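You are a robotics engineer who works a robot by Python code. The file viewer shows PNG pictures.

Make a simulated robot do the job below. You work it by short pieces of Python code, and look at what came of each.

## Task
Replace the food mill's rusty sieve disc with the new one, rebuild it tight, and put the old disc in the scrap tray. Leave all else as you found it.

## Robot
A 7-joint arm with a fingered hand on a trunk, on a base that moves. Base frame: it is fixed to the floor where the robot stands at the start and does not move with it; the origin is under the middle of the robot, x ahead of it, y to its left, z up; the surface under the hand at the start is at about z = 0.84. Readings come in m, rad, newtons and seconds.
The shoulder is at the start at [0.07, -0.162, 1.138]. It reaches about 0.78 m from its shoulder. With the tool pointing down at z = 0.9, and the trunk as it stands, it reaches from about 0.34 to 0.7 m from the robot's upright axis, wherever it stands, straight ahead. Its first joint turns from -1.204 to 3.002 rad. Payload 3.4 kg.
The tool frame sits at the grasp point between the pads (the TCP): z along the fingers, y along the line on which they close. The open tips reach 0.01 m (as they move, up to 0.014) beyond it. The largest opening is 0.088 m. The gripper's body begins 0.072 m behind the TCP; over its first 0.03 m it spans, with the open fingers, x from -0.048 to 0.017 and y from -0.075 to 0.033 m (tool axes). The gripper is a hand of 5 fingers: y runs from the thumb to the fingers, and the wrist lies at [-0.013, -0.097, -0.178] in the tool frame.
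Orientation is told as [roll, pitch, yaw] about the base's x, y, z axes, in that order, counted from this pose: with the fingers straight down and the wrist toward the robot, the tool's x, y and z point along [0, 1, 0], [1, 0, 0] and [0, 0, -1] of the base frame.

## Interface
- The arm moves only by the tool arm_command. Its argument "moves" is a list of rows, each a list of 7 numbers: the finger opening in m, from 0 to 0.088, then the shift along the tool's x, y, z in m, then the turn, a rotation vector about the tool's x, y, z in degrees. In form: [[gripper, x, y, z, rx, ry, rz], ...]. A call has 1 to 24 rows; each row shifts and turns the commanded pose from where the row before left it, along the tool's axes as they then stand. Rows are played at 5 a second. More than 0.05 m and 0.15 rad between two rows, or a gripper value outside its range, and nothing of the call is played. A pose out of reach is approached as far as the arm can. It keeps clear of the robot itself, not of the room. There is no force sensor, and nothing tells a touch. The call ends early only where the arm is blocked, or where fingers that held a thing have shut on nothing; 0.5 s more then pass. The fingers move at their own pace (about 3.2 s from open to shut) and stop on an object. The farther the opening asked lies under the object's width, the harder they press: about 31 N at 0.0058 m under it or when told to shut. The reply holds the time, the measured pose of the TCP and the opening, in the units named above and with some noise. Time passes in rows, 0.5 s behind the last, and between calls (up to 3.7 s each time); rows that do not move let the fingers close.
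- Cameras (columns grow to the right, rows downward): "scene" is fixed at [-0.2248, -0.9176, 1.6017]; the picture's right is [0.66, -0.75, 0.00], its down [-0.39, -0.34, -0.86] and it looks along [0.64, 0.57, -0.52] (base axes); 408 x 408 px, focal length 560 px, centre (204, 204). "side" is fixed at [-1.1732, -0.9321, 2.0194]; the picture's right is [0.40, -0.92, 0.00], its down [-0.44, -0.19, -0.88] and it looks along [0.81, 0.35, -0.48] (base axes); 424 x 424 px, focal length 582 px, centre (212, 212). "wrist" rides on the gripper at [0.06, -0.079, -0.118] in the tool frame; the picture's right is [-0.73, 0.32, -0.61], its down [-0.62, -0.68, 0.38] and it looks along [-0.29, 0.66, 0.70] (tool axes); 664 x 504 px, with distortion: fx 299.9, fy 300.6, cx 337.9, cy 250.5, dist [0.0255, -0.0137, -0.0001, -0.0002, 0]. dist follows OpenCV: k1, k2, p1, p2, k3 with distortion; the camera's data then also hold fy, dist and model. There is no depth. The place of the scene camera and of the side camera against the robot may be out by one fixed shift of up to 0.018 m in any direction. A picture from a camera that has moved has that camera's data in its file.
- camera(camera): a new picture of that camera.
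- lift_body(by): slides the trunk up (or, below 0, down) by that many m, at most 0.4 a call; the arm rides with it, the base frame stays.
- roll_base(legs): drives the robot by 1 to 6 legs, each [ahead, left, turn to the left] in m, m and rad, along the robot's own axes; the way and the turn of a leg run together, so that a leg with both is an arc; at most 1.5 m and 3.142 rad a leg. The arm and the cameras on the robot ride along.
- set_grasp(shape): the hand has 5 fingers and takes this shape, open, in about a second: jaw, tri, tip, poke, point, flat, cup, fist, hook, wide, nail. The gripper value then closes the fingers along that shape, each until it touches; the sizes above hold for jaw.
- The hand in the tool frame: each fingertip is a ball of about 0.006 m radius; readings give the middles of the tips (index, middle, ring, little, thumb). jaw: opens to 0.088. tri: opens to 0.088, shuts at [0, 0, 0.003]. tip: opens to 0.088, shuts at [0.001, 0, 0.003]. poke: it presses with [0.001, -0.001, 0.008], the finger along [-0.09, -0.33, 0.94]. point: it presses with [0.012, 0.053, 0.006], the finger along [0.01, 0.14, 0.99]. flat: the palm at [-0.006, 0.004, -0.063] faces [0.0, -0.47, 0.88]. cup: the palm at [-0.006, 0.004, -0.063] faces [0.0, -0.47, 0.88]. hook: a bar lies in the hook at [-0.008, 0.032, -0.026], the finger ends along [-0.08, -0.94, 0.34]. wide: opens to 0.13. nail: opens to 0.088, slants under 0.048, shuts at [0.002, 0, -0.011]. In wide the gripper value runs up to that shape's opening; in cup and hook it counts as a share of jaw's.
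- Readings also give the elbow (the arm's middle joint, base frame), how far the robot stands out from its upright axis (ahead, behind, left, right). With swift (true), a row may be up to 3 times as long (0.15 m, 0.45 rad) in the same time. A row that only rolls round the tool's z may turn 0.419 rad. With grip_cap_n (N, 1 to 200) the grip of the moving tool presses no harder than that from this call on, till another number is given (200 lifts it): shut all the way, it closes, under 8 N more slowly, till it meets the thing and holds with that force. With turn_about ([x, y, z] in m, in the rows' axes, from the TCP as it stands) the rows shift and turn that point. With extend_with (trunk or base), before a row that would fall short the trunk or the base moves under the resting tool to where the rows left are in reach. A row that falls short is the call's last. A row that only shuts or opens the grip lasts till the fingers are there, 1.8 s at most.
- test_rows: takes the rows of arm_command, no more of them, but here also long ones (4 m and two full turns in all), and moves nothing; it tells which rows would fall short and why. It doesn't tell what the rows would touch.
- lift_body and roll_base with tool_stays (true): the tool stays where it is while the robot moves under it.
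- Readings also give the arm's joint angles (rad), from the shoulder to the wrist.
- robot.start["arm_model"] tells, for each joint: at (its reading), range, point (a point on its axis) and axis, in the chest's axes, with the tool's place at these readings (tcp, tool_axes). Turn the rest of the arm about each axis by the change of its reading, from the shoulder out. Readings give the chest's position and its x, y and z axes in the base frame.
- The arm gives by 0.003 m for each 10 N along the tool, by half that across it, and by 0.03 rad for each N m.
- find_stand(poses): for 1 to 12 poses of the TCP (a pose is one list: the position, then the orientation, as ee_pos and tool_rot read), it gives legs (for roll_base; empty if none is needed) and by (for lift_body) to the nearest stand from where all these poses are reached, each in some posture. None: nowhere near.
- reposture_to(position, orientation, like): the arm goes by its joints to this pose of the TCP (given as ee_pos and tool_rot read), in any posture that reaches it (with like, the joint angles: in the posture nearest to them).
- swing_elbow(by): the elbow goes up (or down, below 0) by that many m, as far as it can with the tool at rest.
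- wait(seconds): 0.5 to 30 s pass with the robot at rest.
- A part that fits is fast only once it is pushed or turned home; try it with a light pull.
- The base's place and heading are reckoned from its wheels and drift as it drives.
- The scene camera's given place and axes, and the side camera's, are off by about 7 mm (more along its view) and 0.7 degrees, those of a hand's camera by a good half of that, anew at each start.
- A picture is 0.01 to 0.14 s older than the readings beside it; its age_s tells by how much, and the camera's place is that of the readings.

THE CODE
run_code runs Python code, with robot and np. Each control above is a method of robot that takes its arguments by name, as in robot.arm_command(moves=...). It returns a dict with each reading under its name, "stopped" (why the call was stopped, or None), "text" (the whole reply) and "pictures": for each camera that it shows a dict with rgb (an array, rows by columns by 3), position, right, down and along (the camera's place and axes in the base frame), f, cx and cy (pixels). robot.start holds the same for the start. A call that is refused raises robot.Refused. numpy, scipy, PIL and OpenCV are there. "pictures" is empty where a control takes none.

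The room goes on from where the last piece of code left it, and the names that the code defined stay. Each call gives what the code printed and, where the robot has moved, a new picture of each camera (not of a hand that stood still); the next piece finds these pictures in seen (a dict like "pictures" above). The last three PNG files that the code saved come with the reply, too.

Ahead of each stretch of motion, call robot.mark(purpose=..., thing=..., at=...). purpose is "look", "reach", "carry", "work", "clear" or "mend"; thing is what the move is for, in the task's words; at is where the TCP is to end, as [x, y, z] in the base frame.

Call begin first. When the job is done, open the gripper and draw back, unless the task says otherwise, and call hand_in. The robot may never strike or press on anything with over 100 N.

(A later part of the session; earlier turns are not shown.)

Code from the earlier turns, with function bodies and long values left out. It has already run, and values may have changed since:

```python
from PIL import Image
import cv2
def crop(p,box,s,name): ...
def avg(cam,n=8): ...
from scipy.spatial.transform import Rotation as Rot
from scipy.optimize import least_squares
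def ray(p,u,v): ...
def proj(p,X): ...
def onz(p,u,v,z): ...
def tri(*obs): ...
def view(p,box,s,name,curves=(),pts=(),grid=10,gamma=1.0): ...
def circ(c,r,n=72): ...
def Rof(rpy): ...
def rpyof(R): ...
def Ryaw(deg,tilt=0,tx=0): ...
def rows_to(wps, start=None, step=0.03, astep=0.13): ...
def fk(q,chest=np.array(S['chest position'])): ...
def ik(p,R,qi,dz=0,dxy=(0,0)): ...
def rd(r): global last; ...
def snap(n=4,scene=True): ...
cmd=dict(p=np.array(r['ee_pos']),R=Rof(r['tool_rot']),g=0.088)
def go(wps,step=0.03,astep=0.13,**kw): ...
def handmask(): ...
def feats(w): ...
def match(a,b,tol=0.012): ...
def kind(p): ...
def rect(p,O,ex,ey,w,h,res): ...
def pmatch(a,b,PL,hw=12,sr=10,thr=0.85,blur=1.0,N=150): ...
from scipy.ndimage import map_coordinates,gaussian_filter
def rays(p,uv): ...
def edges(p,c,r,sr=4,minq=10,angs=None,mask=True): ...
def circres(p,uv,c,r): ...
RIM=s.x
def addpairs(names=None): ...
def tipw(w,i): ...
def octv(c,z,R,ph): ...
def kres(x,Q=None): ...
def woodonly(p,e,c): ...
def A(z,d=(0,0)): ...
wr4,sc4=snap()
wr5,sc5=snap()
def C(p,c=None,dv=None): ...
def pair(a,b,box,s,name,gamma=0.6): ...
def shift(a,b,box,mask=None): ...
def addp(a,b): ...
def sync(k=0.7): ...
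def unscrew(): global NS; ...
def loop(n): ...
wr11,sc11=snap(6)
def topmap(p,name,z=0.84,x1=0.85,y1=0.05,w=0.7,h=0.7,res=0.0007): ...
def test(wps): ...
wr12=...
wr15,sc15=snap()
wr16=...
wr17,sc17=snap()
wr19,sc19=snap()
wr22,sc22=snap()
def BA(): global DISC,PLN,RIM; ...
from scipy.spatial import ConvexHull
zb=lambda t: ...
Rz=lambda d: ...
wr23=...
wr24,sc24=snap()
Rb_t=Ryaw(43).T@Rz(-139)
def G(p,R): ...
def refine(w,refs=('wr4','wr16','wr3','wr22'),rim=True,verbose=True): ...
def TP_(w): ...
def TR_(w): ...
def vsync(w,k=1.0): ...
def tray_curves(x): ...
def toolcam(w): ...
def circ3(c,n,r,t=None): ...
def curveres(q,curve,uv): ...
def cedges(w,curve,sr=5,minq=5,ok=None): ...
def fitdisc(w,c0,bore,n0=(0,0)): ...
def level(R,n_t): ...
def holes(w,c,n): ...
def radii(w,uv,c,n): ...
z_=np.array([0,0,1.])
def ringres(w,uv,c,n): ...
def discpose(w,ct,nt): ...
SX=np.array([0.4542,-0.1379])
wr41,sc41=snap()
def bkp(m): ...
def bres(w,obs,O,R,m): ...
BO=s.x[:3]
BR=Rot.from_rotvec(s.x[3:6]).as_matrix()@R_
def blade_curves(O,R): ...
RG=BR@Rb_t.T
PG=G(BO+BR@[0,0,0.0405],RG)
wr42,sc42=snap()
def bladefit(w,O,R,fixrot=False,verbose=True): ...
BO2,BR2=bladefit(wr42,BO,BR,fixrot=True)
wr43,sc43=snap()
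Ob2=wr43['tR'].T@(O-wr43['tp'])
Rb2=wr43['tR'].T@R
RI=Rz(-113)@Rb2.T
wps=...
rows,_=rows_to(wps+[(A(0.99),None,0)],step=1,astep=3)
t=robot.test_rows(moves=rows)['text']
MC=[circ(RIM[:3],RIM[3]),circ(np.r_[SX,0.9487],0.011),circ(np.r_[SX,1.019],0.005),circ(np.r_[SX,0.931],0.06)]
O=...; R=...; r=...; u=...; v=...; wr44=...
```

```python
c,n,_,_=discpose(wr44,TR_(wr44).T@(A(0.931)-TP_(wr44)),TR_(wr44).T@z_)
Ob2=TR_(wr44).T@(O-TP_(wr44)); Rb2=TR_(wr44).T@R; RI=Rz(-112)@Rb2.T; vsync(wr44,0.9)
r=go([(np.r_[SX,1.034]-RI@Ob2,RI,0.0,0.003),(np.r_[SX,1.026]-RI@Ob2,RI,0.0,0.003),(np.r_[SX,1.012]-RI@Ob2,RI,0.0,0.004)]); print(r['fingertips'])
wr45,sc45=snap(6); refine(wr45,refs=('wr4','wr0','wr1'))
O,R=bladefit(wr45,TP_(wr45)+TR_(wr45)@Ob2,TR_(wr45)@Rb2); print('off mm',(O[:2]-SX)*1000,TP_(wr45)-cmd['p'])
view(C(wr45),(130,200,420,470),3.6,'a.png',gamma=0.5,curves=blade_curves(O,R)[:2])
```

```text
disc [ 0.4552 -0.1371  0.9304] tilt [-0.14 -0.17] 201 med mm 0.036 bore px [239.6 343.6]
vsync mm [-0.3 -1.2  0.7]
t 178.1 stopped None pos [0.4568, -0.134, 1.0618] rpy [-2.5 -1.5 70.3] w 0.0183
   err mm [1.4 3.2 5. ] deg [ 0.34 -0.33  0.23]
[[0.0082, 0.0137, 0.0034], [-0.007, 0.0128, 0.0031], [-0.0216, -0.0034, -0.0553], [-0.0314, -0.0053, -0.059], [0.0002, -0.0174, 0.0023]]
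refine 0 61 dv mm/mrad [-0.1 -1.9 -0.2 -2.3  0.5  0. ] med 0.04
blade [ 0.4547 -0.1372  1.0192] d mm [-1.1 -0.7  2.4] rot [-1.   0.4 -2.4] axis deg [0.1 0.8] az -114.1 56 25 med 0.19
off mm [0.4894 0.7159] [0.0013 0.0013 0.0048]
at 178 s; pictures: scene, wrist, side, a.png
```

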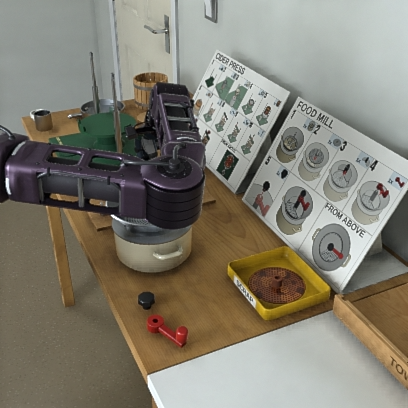

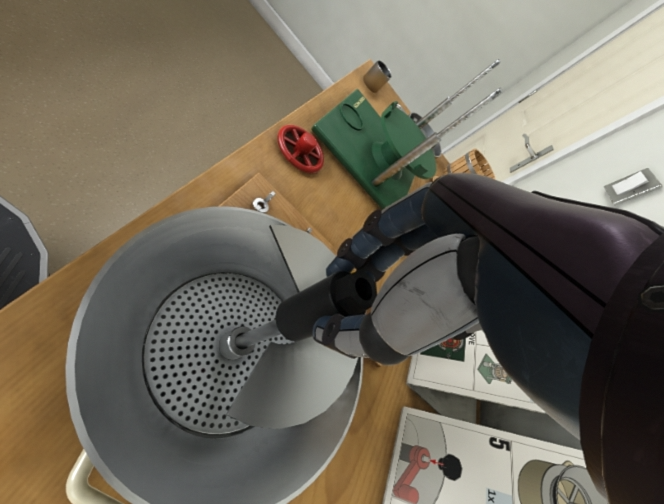

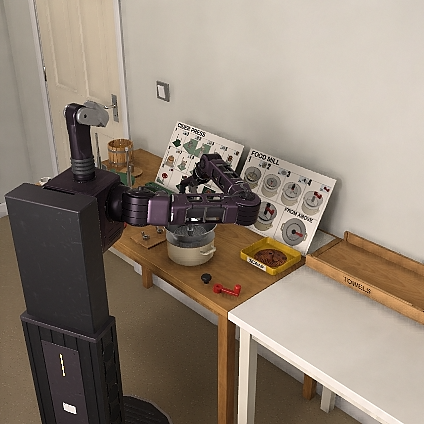

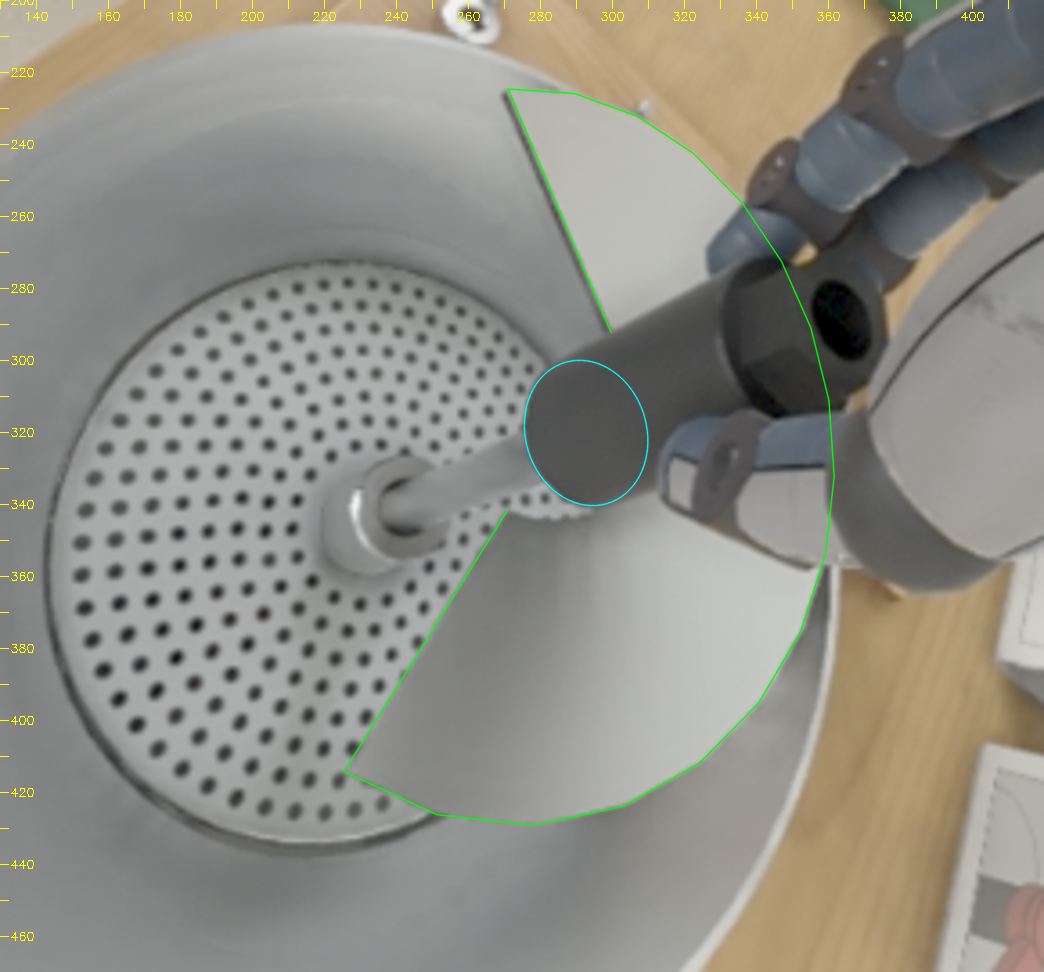

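```python
c,n,_,_=discpose(wr45,TR_(wr45).T@(A(0.931)-TP_(wr45)),TR_(wr45).T@z_)
def sil(w,p0,p1,r):
    q=C(w); d=np.array(p1)-p0; d/=np.linalg.norm(d); s=np.cross(d,p0-q['position']); s/=np.linalg.norm(s); return [np.array([p0+k*r*s,p1+k*r*s]) for k in (1,-1)]
view(C(wr45),(215,290,320,365),11,'a.png',gamma=0.6,curves=sil(wr45,np.r_[SX,0.9487],np.r_[SX,1.019],0.005)+[circ(np.r_[SX,1.019],0.012),circ(np.r_[SX,0.9487],0.005)])
view(C(wr45),(215,290,320,365),11,'b.png',gamma=0.6)
view(C(wr41),(370,135,430,215),12,'c.png',gamma=0.9,curves=sil(wr41,np.r_[SX,0.9487],np.r_[SX,1.019],0.005)+[circ(np.r_[SX,1.019],0.005),circ(np.r_[SX,1.030],0.003)])
q=C(wr45); p=np.r_[SX,1.019]; print('px per mm x,y,z',[(proj(q,p+0.001*e)-proj(q,p))[0].round(2) for e in np.eye(3)])
```

```text
disc [ 0.4551 -0.1372  0.9306] tilt [-0.01 -0.02] 208 med mm 0.033 bore px [242.8 340.9]
px per mm x,y,z [array([1.41, 0.43]), array([ 0.24, -1.63]), array([ 0.91, -0.37])]
at 178 s; pictures: a.png, b.png, c.png
```

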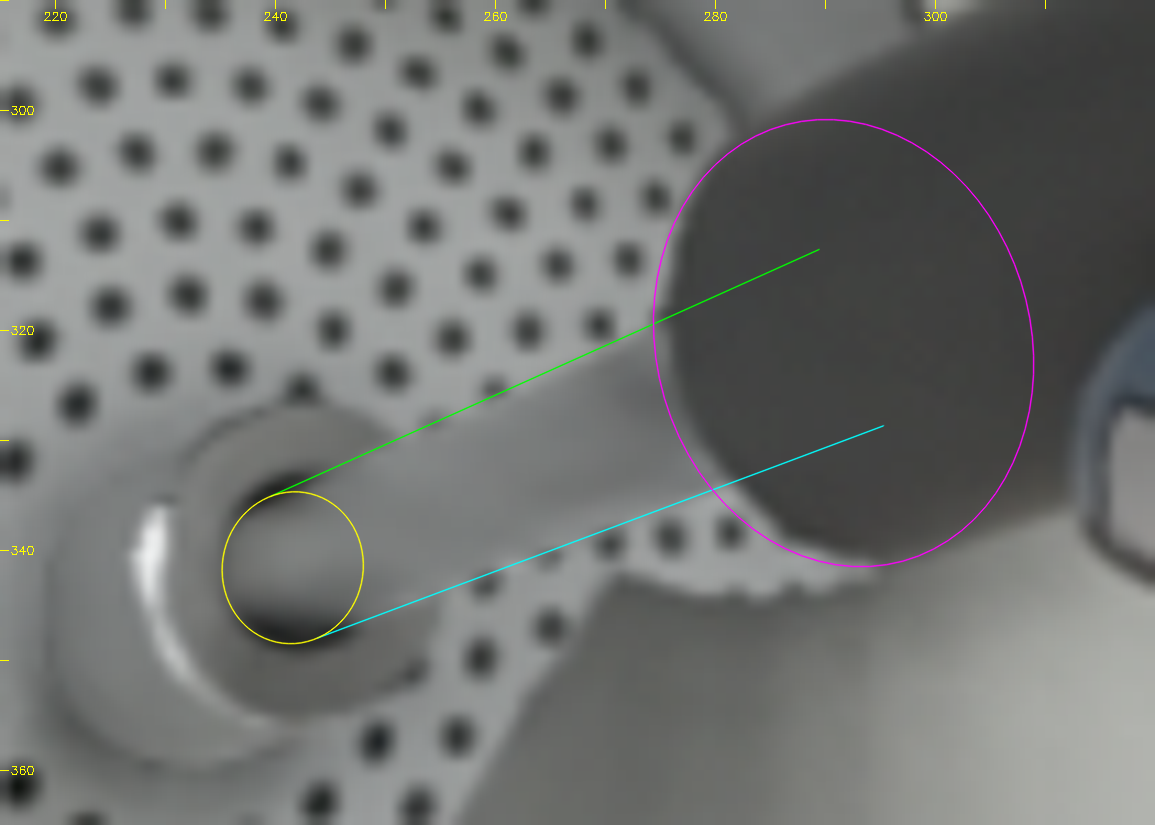

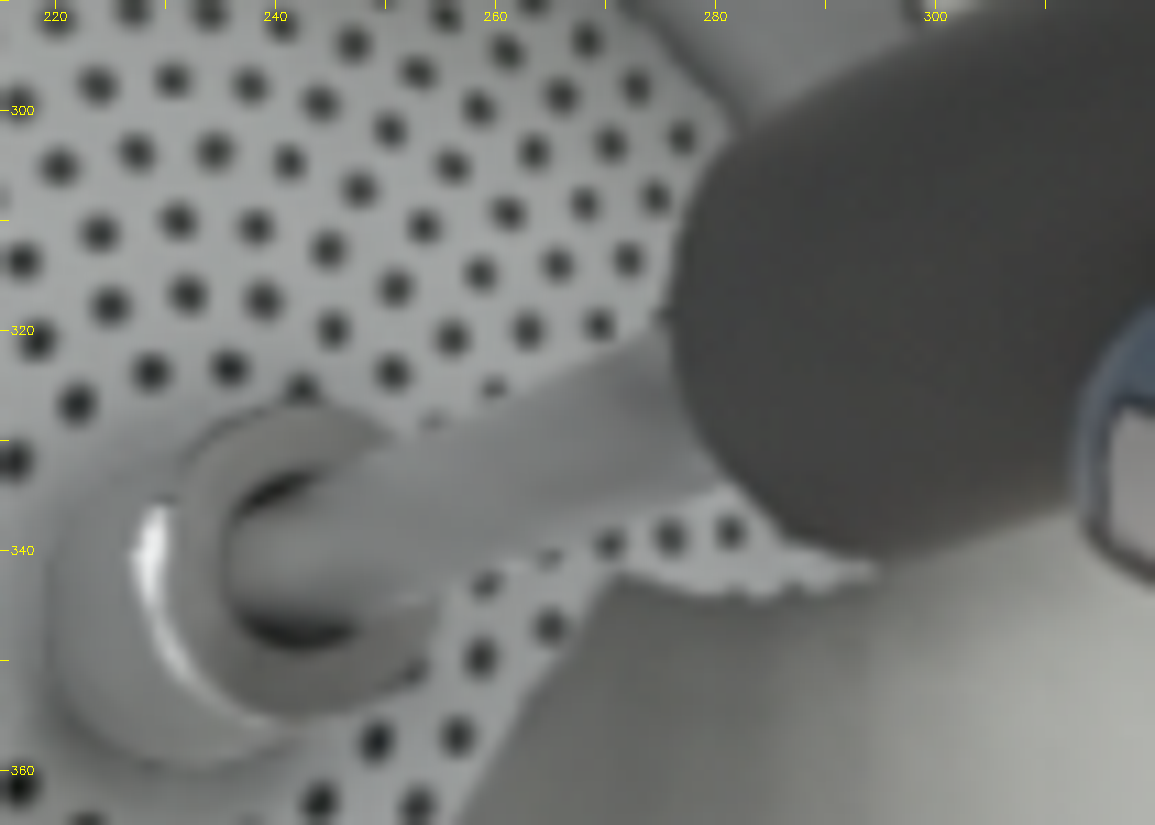

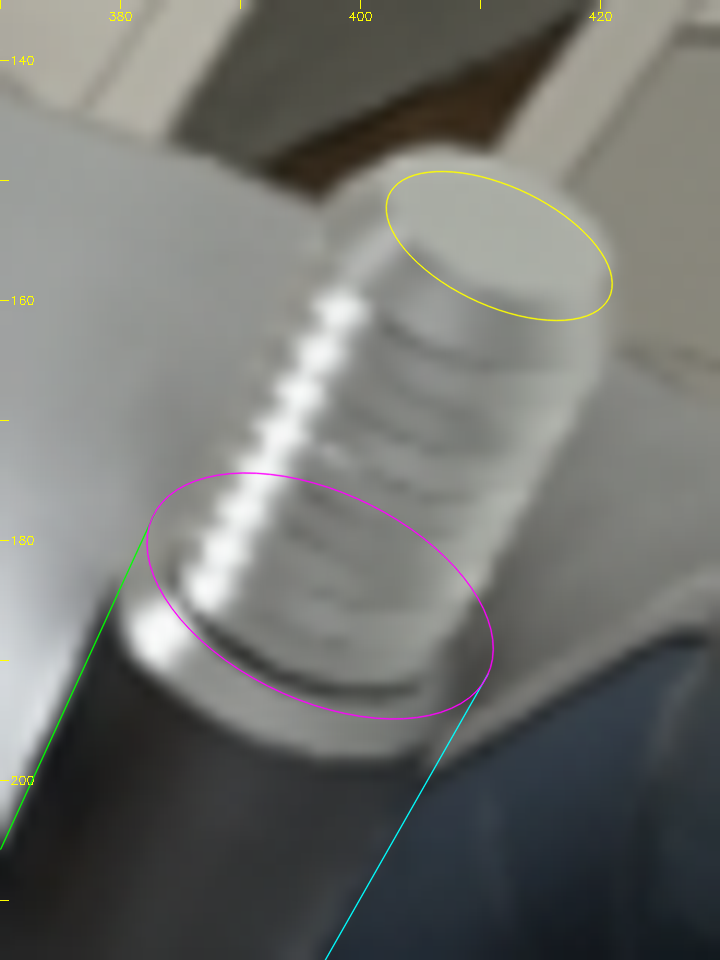

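```python
robot.mark(purpose='mend',thing='blade of the food mill',at=list(A(0.992)))
p=cmd['p'].copy(); d=np.array([-0.0012,-0.0015,0])
r=go([(p+0.5*d+[0,0,0.0052],None,0.0,0.003),(p+d+[0,0,0.0056],None,0.0),(p+d+[0,0,0.0005],None,0.0,0.002)]); print(r['fingertips'])
wr46,sc46=snap(6); refine(wr46,refs=('wr4',))
O,R=bladefit(wr46,TP_(wr46)+TR_(wr46)@(Ob2-[0,0,0.001]),TR_(wr46)@Rb2); print('off mm',(O[:2]-SX)*1000,TP_(wr46)-cmd['p'])
view(C(wr46),(130,200,420,470),3.6,'a.png',gamma=0.5,curves=blade_curves(O,R)[:2])
```

```text
t 179.5 stopped None pos [0.455, -0.1374, 1.0577] rpy [-2.3 -1.3 70.2] w 0.0179
   err mm [0.8 1.3 0.4] deg [ 0.17 -0.14  0.12]
[[0.0082, 0.0137, 0.0034], [-0.007, 0.0128, 0.0031], [-0.0216, -0.0034, -0.0553], [-0.0314, -0.0053, -0.059], [-0.0001, -0.0173, 0.0029]]
refine 0 62 dv mm/mrad [-0.3 -0.6  0.1 -0.7  0.5  0. ] med 0.02
blade [ 0.4526 -0.139   1.0145] d mm [-0.9 -0.3  0.5] rot [-0.3 -0.5 -3.2] axis deg [-0.6  0.1] az -115.1 54 25 med 0.26
off mm [-1.5507 -1.0663] [0.0005 0.0006 0.0005]
at 180 s; pictures: scene, wrist, side, a.png
```

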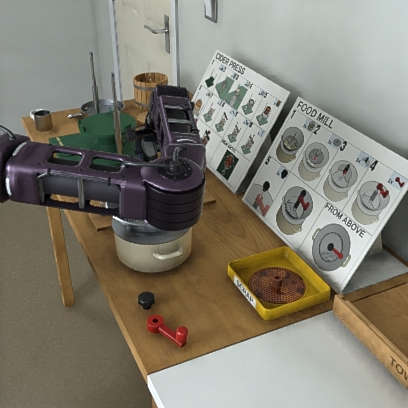

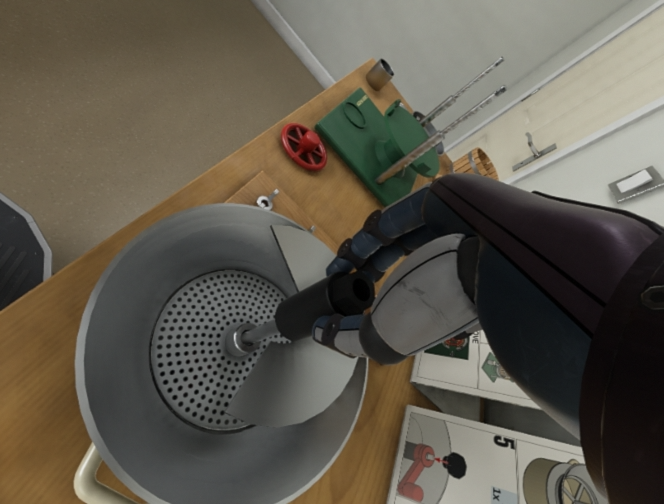

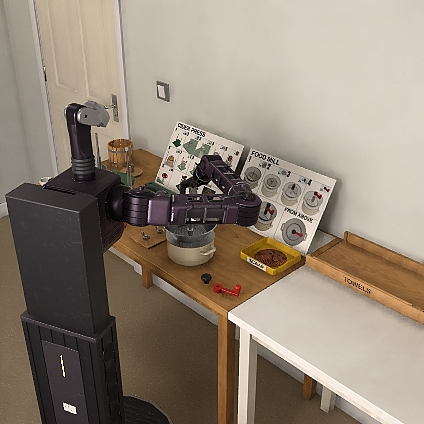

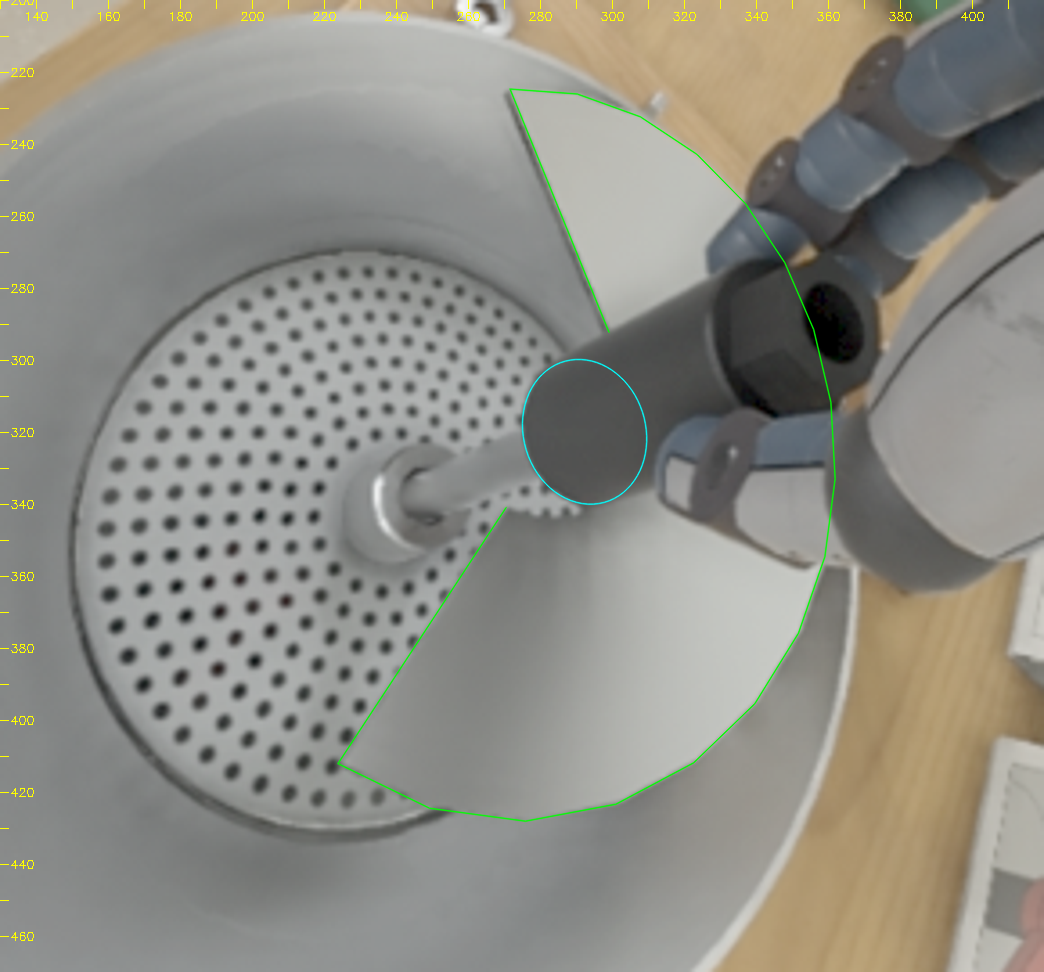

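```python
robot.mark(purpose='carry',thing='blade of the food mill',at=list(A(0.992)))
Ob2=TR_(wr46).T@(O-TP_(wr46)); Rb2=TR_(wr46).T@R
p=cmd['p']+[0.0006,0.0004,0]
r=go([(p+[0,0,0.958-1.0145],None,0.0,0.008),(p+[0,0,0.9480-1.0145],None,0.0,0.0035)]); print(r['fingertips'])
wr47,sc47=snap(6); refine(wr47,refs=('wr4',))
O,R=bladefit(wr47,TP_(wr47)+TR_(wr47)@Ob2,TR_(wr47)@Rb2); print('off mm',(O[:2]-SX)*1000,TP_(wr47)-cmd['p'])
pair(wr24,wr47,(230,215,410,435),4,'a.png',gamma=0.5)
```

```text
t 182.0 stopped None pos [0.4553, -0.1383, 0.9933] rpy [-2.3 -1.5 70.4] w 0.0179
   err mm [ 0.5 -0.   2.5] deg [ 0.38 -0.22  0.29]
[[0.0082, 0.0137, 0.0034], [-0.008, 0.0134, 0.0031], [-0.0216, -0.0034, -0.0553], [-0.0314, -0.0053, -0.059], [0.0011, -0.0165, 0.0014]]
refine 0 55 dv mm/mrad [ 0.2 -0.4 -0.4 -0.3 -1.8  0. ] med 0.14
blade [ 0.4531 -0.139   0.9506] d mm [-0.6  0.4  1.1] rot [ 0.2  0.3 -2. ] axis deg [-0.5 -0.2] az -116.9 57 22 med 0.16
off mm [-1.1091 -1.1413] [ 0.0007 -0.0004  0.002 ]
at 182 s; pictures: scene, wrist, side, a.png
```

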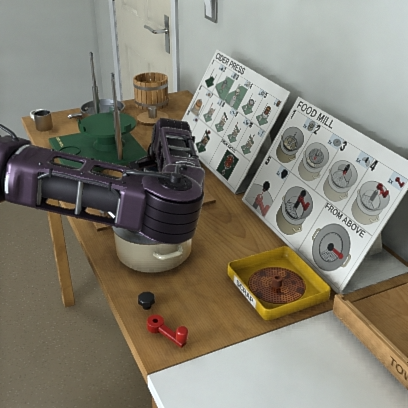

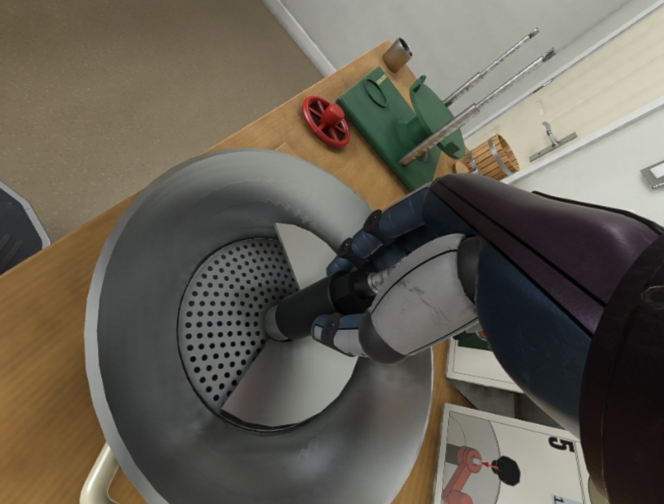

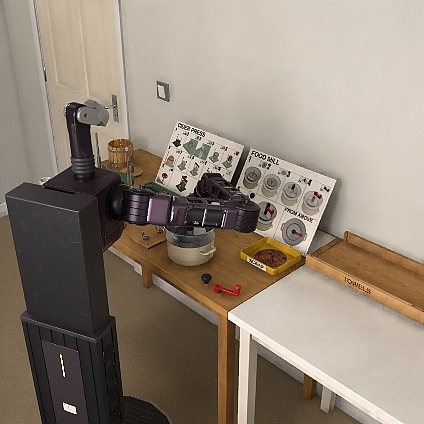

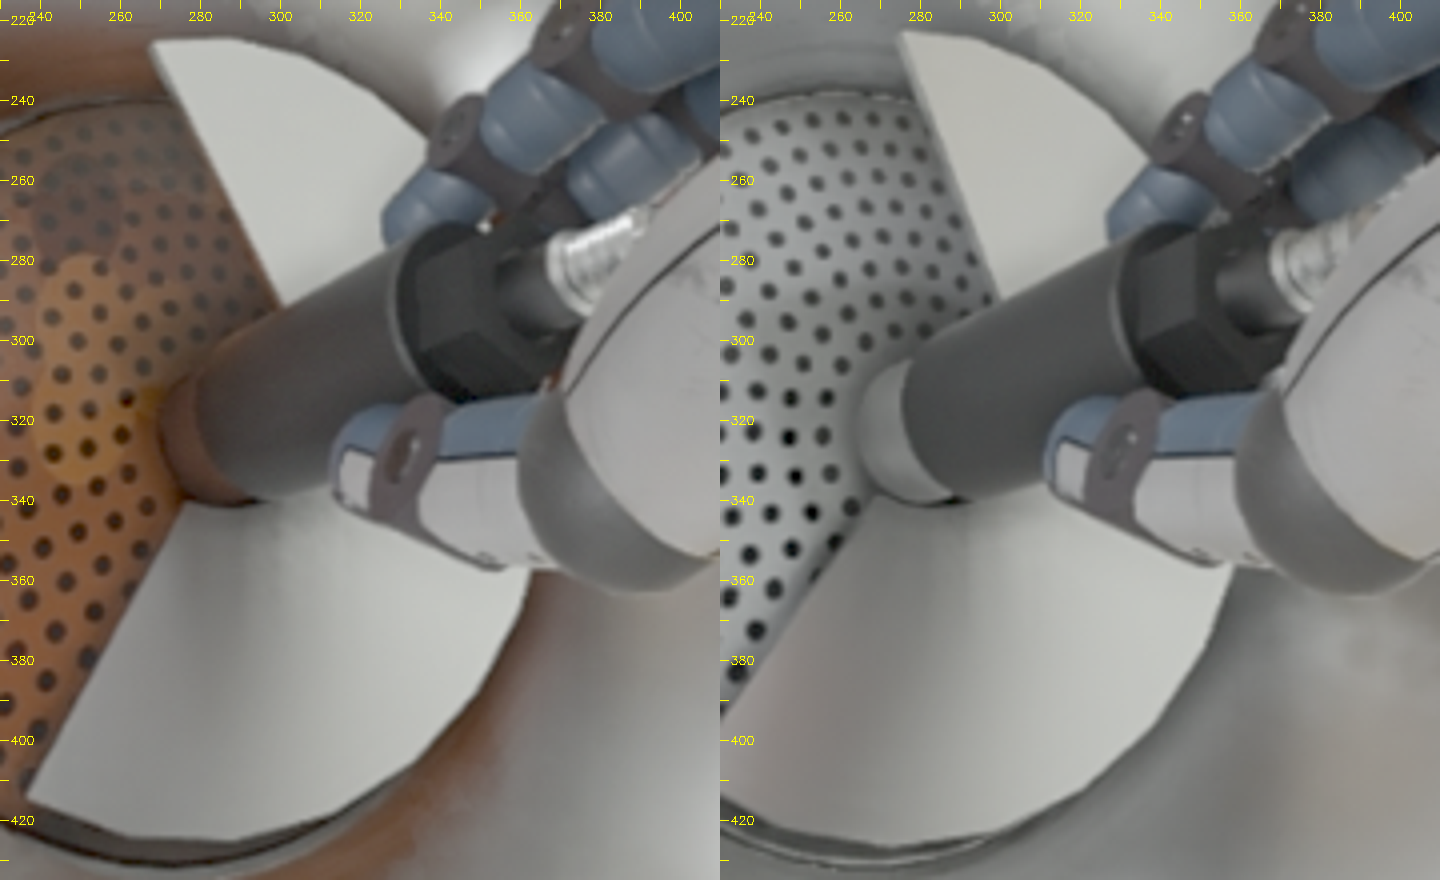

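```python
print('before:'); _=bladefit(wr24,A(0.950),Rz(-137)); _=bladefit(wr23,A(0.950),Rz(-137))
robot.mark(purpose='clear',thing='blade of the food mill',at=list(A(1.055)))
r=go([(None,None,0.046),(A(1.025),None,None,0.016),(A(1.052,(-0.002,-0.004)),Ryaw(64),None)])
wr48,sc48=snap(6); refine(wr48,refs=('wr4',)); BOs,BRs=bladefit(wr48,A(0.950),Rz(-117))
view(C(sc48),(140,305,198,355),16,'a.png',gamma=0.7)
view(C(wr22),(240,285,400,430),6,'b.png',gamma=0.8)
view(C(wr15),(515,85,655,210),7,'c.png',gamma=0.8)
```

```text
before:
blade [ 0.4525 -0.138   0.9507] d mm [-1.8 -0.1  0.7] rot [ 0.1 -0.5 -0.5] axis deg [-0.5 -0.1] az -137.5 59 18 med 0.15
blade [ 0.4522 -0.1379  0.9518] d mm [-2.1 -0.   1.8] rot [-0.2 -0.5 -0.2] axis deg [-0.5  0.2] az -137.2 80 17 med 0.18
t 184.5 stopped None pos [0.4536, -0.1416, 1.0528] rpy [ 0.2 -0.3 64.1] w 0.046
   err mm [1.3 0.3 0.8] deg [0.38 0.   0.06]
refine 0 69 dv mm/mrad [-0.2 -0.4  0.2  0.5 -0.4  0. ] med 0.08
blade [ 0.453  -0.139   0.9517] d mm [-1.3 -1.1  1.7] rot [ 0.3 -0.5  0.3] axis deg [-0.5 -0.3] az -116.7 78 16 med 0.19
at 184 s; pictures: scene, wrist, side, a.png, b.png, c.png
```

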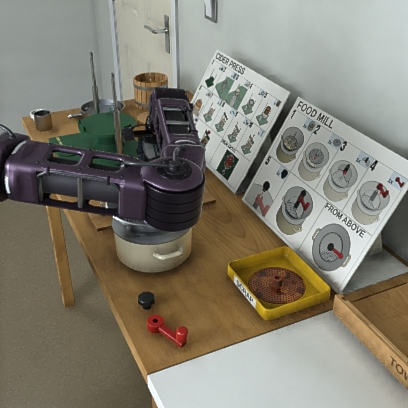

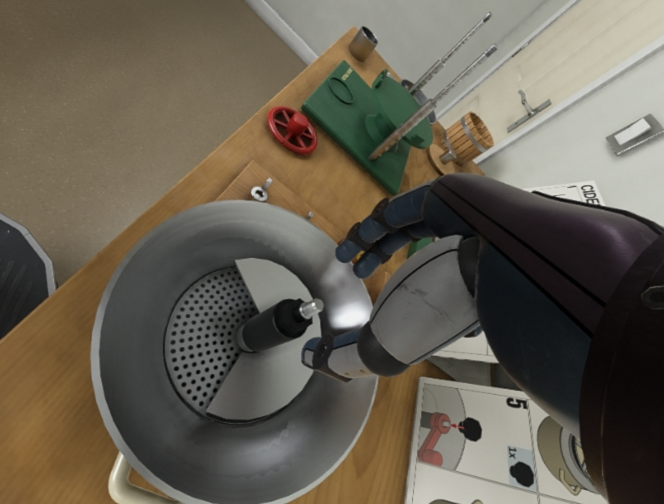

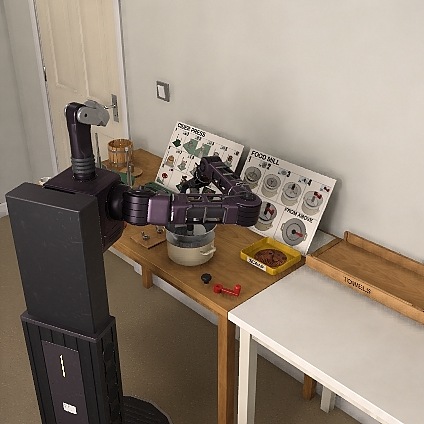

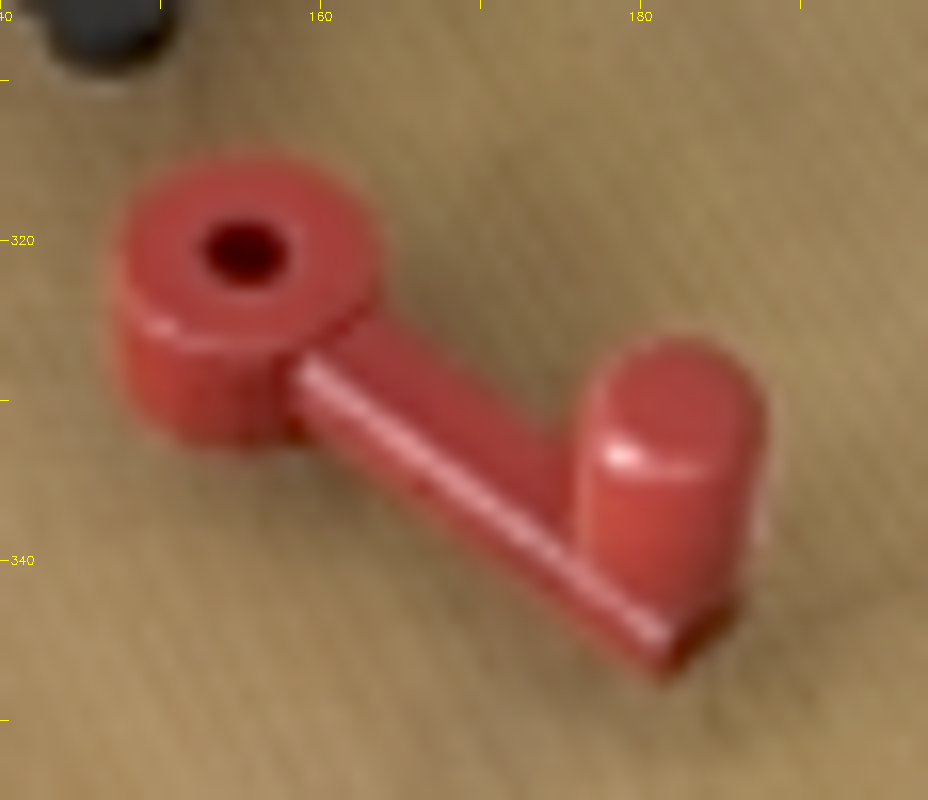

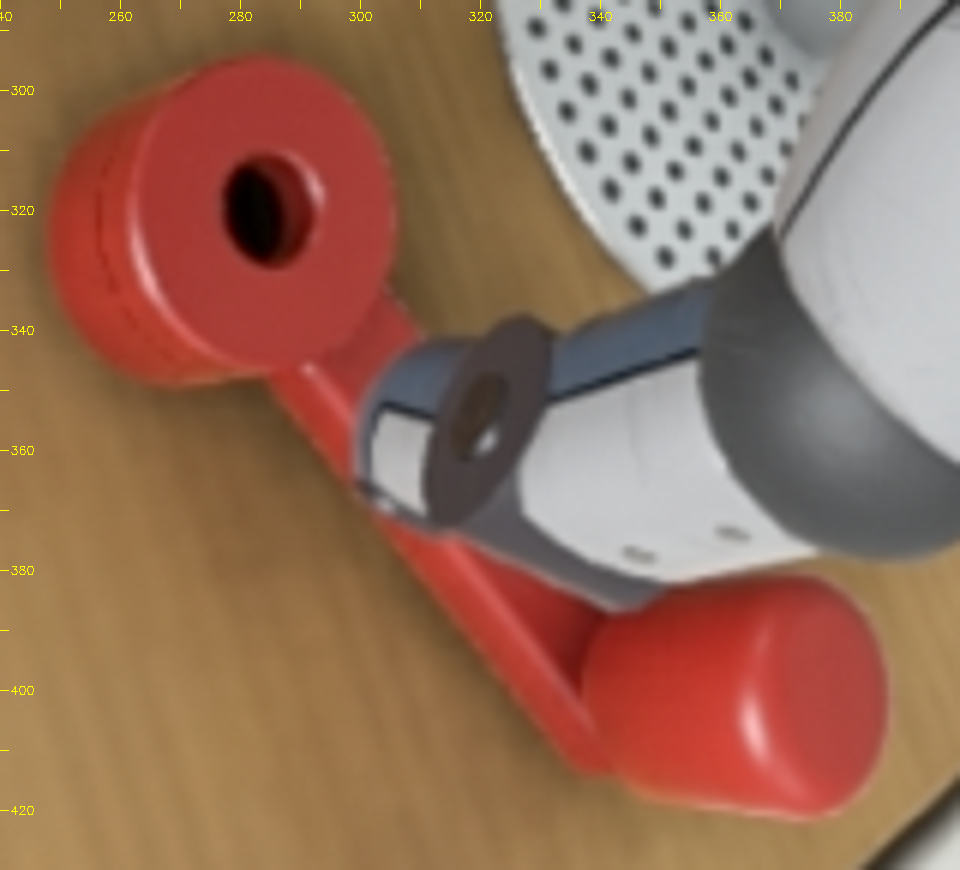

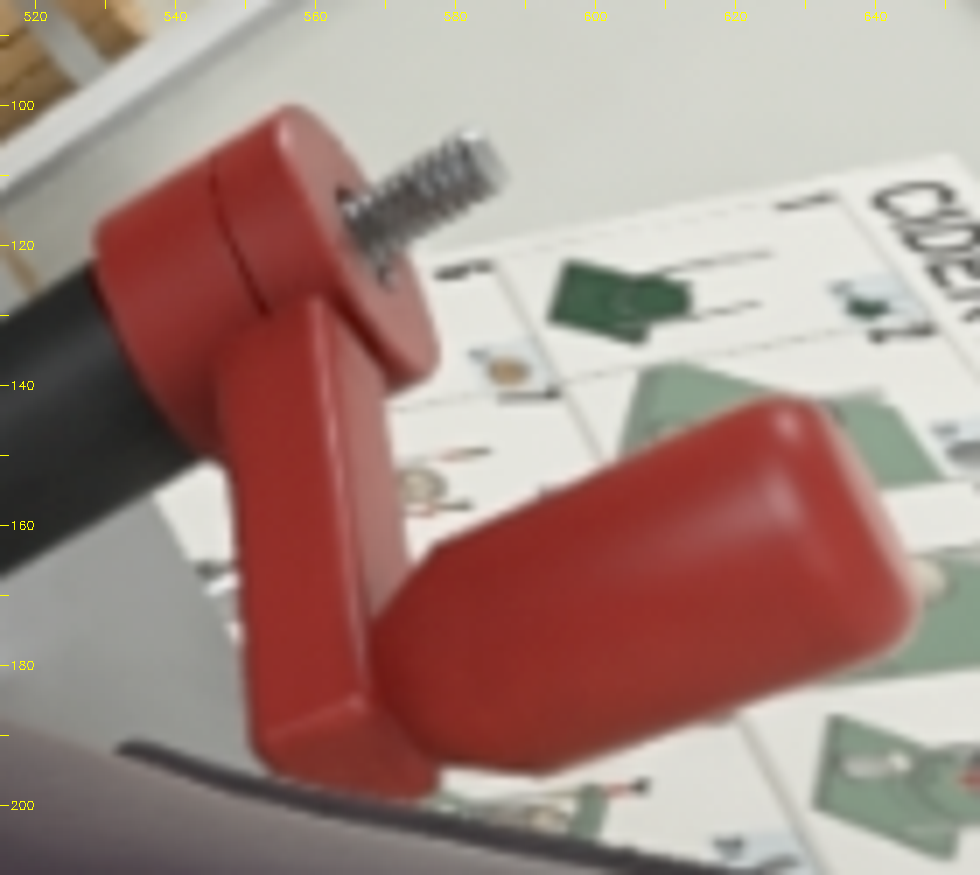

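```python
CM=np.array([0.015,0.018,0.007,0.007,0.0165,0.077,0.070,0.011,0.045,0.004,0.0057])
tt=np.linspace(0,2*np.pi,40,endpoint=False); UC=np.stack([np.cos(tt),np.sin(tt),0*tt],1)
def cparts(m):
    rh,hh,aw,a0,a1,al,hx,rk,hk,fk,rb=m; f=0.001
    hub=np.vstack([UC*r+[0,0,z] for r,z in ((rh-f,0),(rh-.3*f,.3*f),(rh,f),(rh,hh-f),(rh-.3*f,hh-.3*f),(rh-f,hh))])
    arm=np.array([[x,y,z] for x in (0.005,al) for y in (-aw,aw) for z in (a0,a1)])
    han=np.vstack([UC*r+[hx,0,z] for r,z in [(rk*.7,a1),(rk,a1+0.005)]+[(rk-fk+fk*np.cos(a),hk-fk+fk*np.sin(a)) for a in np.linspace(0,np.pi/2,5)]])
    return hub,arm,han
def hulls(q,O,R,m):
    o=[]
    for P in cparts(m): u=proj(q,O+P@R.T); o.append(u[ConvexHull(u).vertices])
    return o
def sdist(H,uv):
    ds=[]
    for h in H:
        e=np.roll(h,-1,0)-h; n=np.stack([e[:,1],-e[:,0]],1)/np.linalg.norm(e,axis=1)[:,None]; ds.append(((uv[:,None]-h)*n).sum(2).max(1))
    return np.min(ds,0)
def thumbmask(w):
    hm=np.zeros(w['rgb'].shape[:2],np.uint8)
    if 'tips' in w:
        t=proj(C(toolcam(w)),w['tips'])[4]; cv2.fillPoly(hm,[np.array([t+(-15,20),t+(-15,-12),t+(-4,-21),t+(18,-28),(362,t[1]-26),(372,290),(400,245),(430,180),(664,150),(664,504),(570,504),(560,420),(490,345),(410,t[1]+30),(385,t[1]+42),(345,t[1]+32)]).astype(np.int32)],1)
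    return hm
def rededges(w,H,sr):
    if 'sm' not in w: w['sm']=gaussian_filter(w['rgb'].astype(float),(0.6,0.6,0))
    im=w['sm']; hm=thumbmask(w); s=np.arange(-sr-2,sr+2.01,0.25); out=[]
    for h in H:
        hc=np.vstack([h,h[:1]]); L=np.r_[0,np.cumsum(np.linalg.norm(np.diff(hc,axis=0),axis=1))]; l=np.arange(0,L[-1],2.5); a=np.stack([np.interp(l,L,hc[:,k]) for k in (0,1)],1)
        e=np.roll(a,-1,0)-np.roll(a,1,0); n=np.stack([e[:,1],-e[:,0]],1)/np.linalg.norm(e,axis=1)[:,None]
        for ai,ni,d in zip(a,n,sdist(H,a+2*n)):
            if d<1.7 or not(8<ai[0]<im.shape[1]-8 and 8<ai[1]<im.shape[0]-8) or hm[int(ai[1]),int(ai[0])]: continue
            P=ai+s[:,None]*ni-0.5; v=np.stack([map_coordinates(im[...,k],[P[:,1],P[:,0]],order=1) for k in range(3)],1); red=(v[:,1]+3)/(v[:,0]+3)<0.5
            k=np.nonzero(red[:-1]&~red[1:])[0]; k=k[(k>=8)&(k<len(s)-9)]
            if len(k)==0: continue
            k=k[abs(s[k]).argmin()]; vi,vo=v[k-7],v[k+9]; al=(v[k-7:k+10]-vi)@(vo-vi)/((vo-vi)@(vo-vi)); j=np.argmax(al>0.5)
            out.append(ai+(s[k-7+j]-0.25*(al[j]-0.5)/(al[j]-al[j-1]))*ni)
    return np.array(out)
def crankfit(groups,fitm=False,srs=(7,4,2.5)):
    # groups: list of (O,R,[(w,bore px or None)])
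    global CM
    x=np.r_[np.zeros(6*len(groups)),CM if fitm else []]
    def un(x): return [(O+x[6*i:6*i+3],Rot.from_rotvec(x[6*i+3:6*i+6]).as_matrix()@R) for i,(O,R,_) in enumerate(groups)],(x[6*len(groups):] if fitm else CM)
    Q=[[C(w) for w,_ in g[2]] for g in groups]
    for sr in srs:
        ps,m=un(x); E=[[rededges(w,hulls(q,*p,m),sr if kind(w)=='wrist' else min(sr,3)) for (w,_),q in zip(g[2],qs)] for g,p,qs in zip(groups,ps,Q)]
        def f(x):
            ps,m=un(x); o=[(m-CM)*300]
            for g,(O,R),es,qs in zip(groups,ps,E,Q):
                for (w,b),e,q in zip(g[2],es,qs):
                    if len(e): o.append(sdist(hulls(q,O,R,m),e))
                    if b is not None: o.append(2*(proj(q,O+R[:,2]*m[1])[0]-b))
            return np.concatenate(o)
        s=least_squares(f,x,loss='soft_l1',f_scale=0.4,x_scale=([.001]*3+[.02]*3)*len(groups)+([.001]*len(CM) if fitm else []),max_nfev=25); x=s.x
    ps,m=un(x)
    if fitm: CM=m; print('CM',m)
    for (O,R),es in zip(ps,E): print('crank',O,'top',O+R[:,2]*m[1],'az',np.degrees(np.arctan2(R[1,0],R[0,0])).round(1),'droop',np.degrees(np.arcsin(-R[2,0])).round(1),'roll',np.degrees(np.arcsin(R[2,1])).round(1),[len(e) for e in es],'med',np.median(abs(s.fun[len(CM):])).round(2))
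    return ps
Ry=lambda d:Rot.from_euler('y',d,degrees=True).as_matrix()
ps=crankfit([(A(1.001),Rz(-113)@Ry(4),[(wr15,None),(wr11,None),(wr16,None),(wr12,None)]),(np.array([0.287,-0.319,0.842]),Rz(-93)@Ry(7),[(wr22,(285.3,319.8)),(sc48,(155.3,320.8))]),(A(1.0),Rz(-111),[(wr4,None),(wr5,None)])],fitm=True)
CO,CR=ps[1]
def cview(w,O,R,box,s,name,extra=(),gamma=0.7):
    view(C(w),box,s,name,gamma=gamma,curves=[circ3(O+R[:,2]*CM[1],R[:,2],0.0057),circ3(O+R[:,2]*CM[1],R[:,2],CM[0]-0.0005)]+list(extra)); im=np.array(Image.open(name))
    for h in hulls(C(w),O,R,CM): cv2.polylines(im,[np.round((h-box[:2])*s*16).astype(np.int32)],True,(255,255,255),1,cv2.LINE_AA,4)
    Image.fromarray(im).save(name)
print('single views on the spindle (bias check)')
(O17,R17),=crankfit([(A(1.0),Rz(-107),[(wr17,(349.5,289.5))])]); (O19,R19),=crankfit([(A(1.013),Rz(-119)@Ry(8),[(wr19,(350,293))])]); crankfit([(CO,CR,[(wr22,(285.3,319.8))])])
cview(wr22,CO,CR,(240,285,400,430),6,'b.png'); cview(wr19,O19,R19,(280,240,490,420),5,'a.png'); cview(wr15,*ps[0],(515,85,655,210),7,'c.png')
```

```text
CM [0.016  0.0178 0.0069 0.0073 0.0146 0.0743 0.0675 0.0105 0.0463 0.0031 0.0057]
crank [ 0.4548 -0.1368  1.0016] top [ 0.454  -0.139   1.0193] az -113.8 droop 7.6 roll -0.4 [55, 135, 72, 77] med 0.35
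crank [ 0.2859 -0.3149  0.8415] top [ 0.2856 -0.3169  0.8592] az -88.6 droop 6.5 roll 1.1 [118, 52] med 0.35
crank [ 0.4541 -0.1379  0.9998] top [ 0.4533 -0.139   1.0176] az -110.3 droop 4.3 roll 1.4 [158, 124] med 0.35
single views on the spindle (bias check)
crank [ 0.4522 -0.1348  1.0035] top [ 0.4528 -0.1355  1.0213] az -106.9 droop 1.7 roll -2.3 [82] med 0.27
crank [ 0.4542 -0.1334  1.015 ] top [ 0.4538 -0.1361  1.0326] az -116.2 droop 8.4 roll -2.7 [92] med 0.23
crank [ 0.2853 -0.3145  0.8426] top [ 0.2851 -0.3168  0.8602] az -88.2 droop 7.3 roll 0.9 [117] med 0.21
at 184 s; pictures: b.png, a.png, c.png
```

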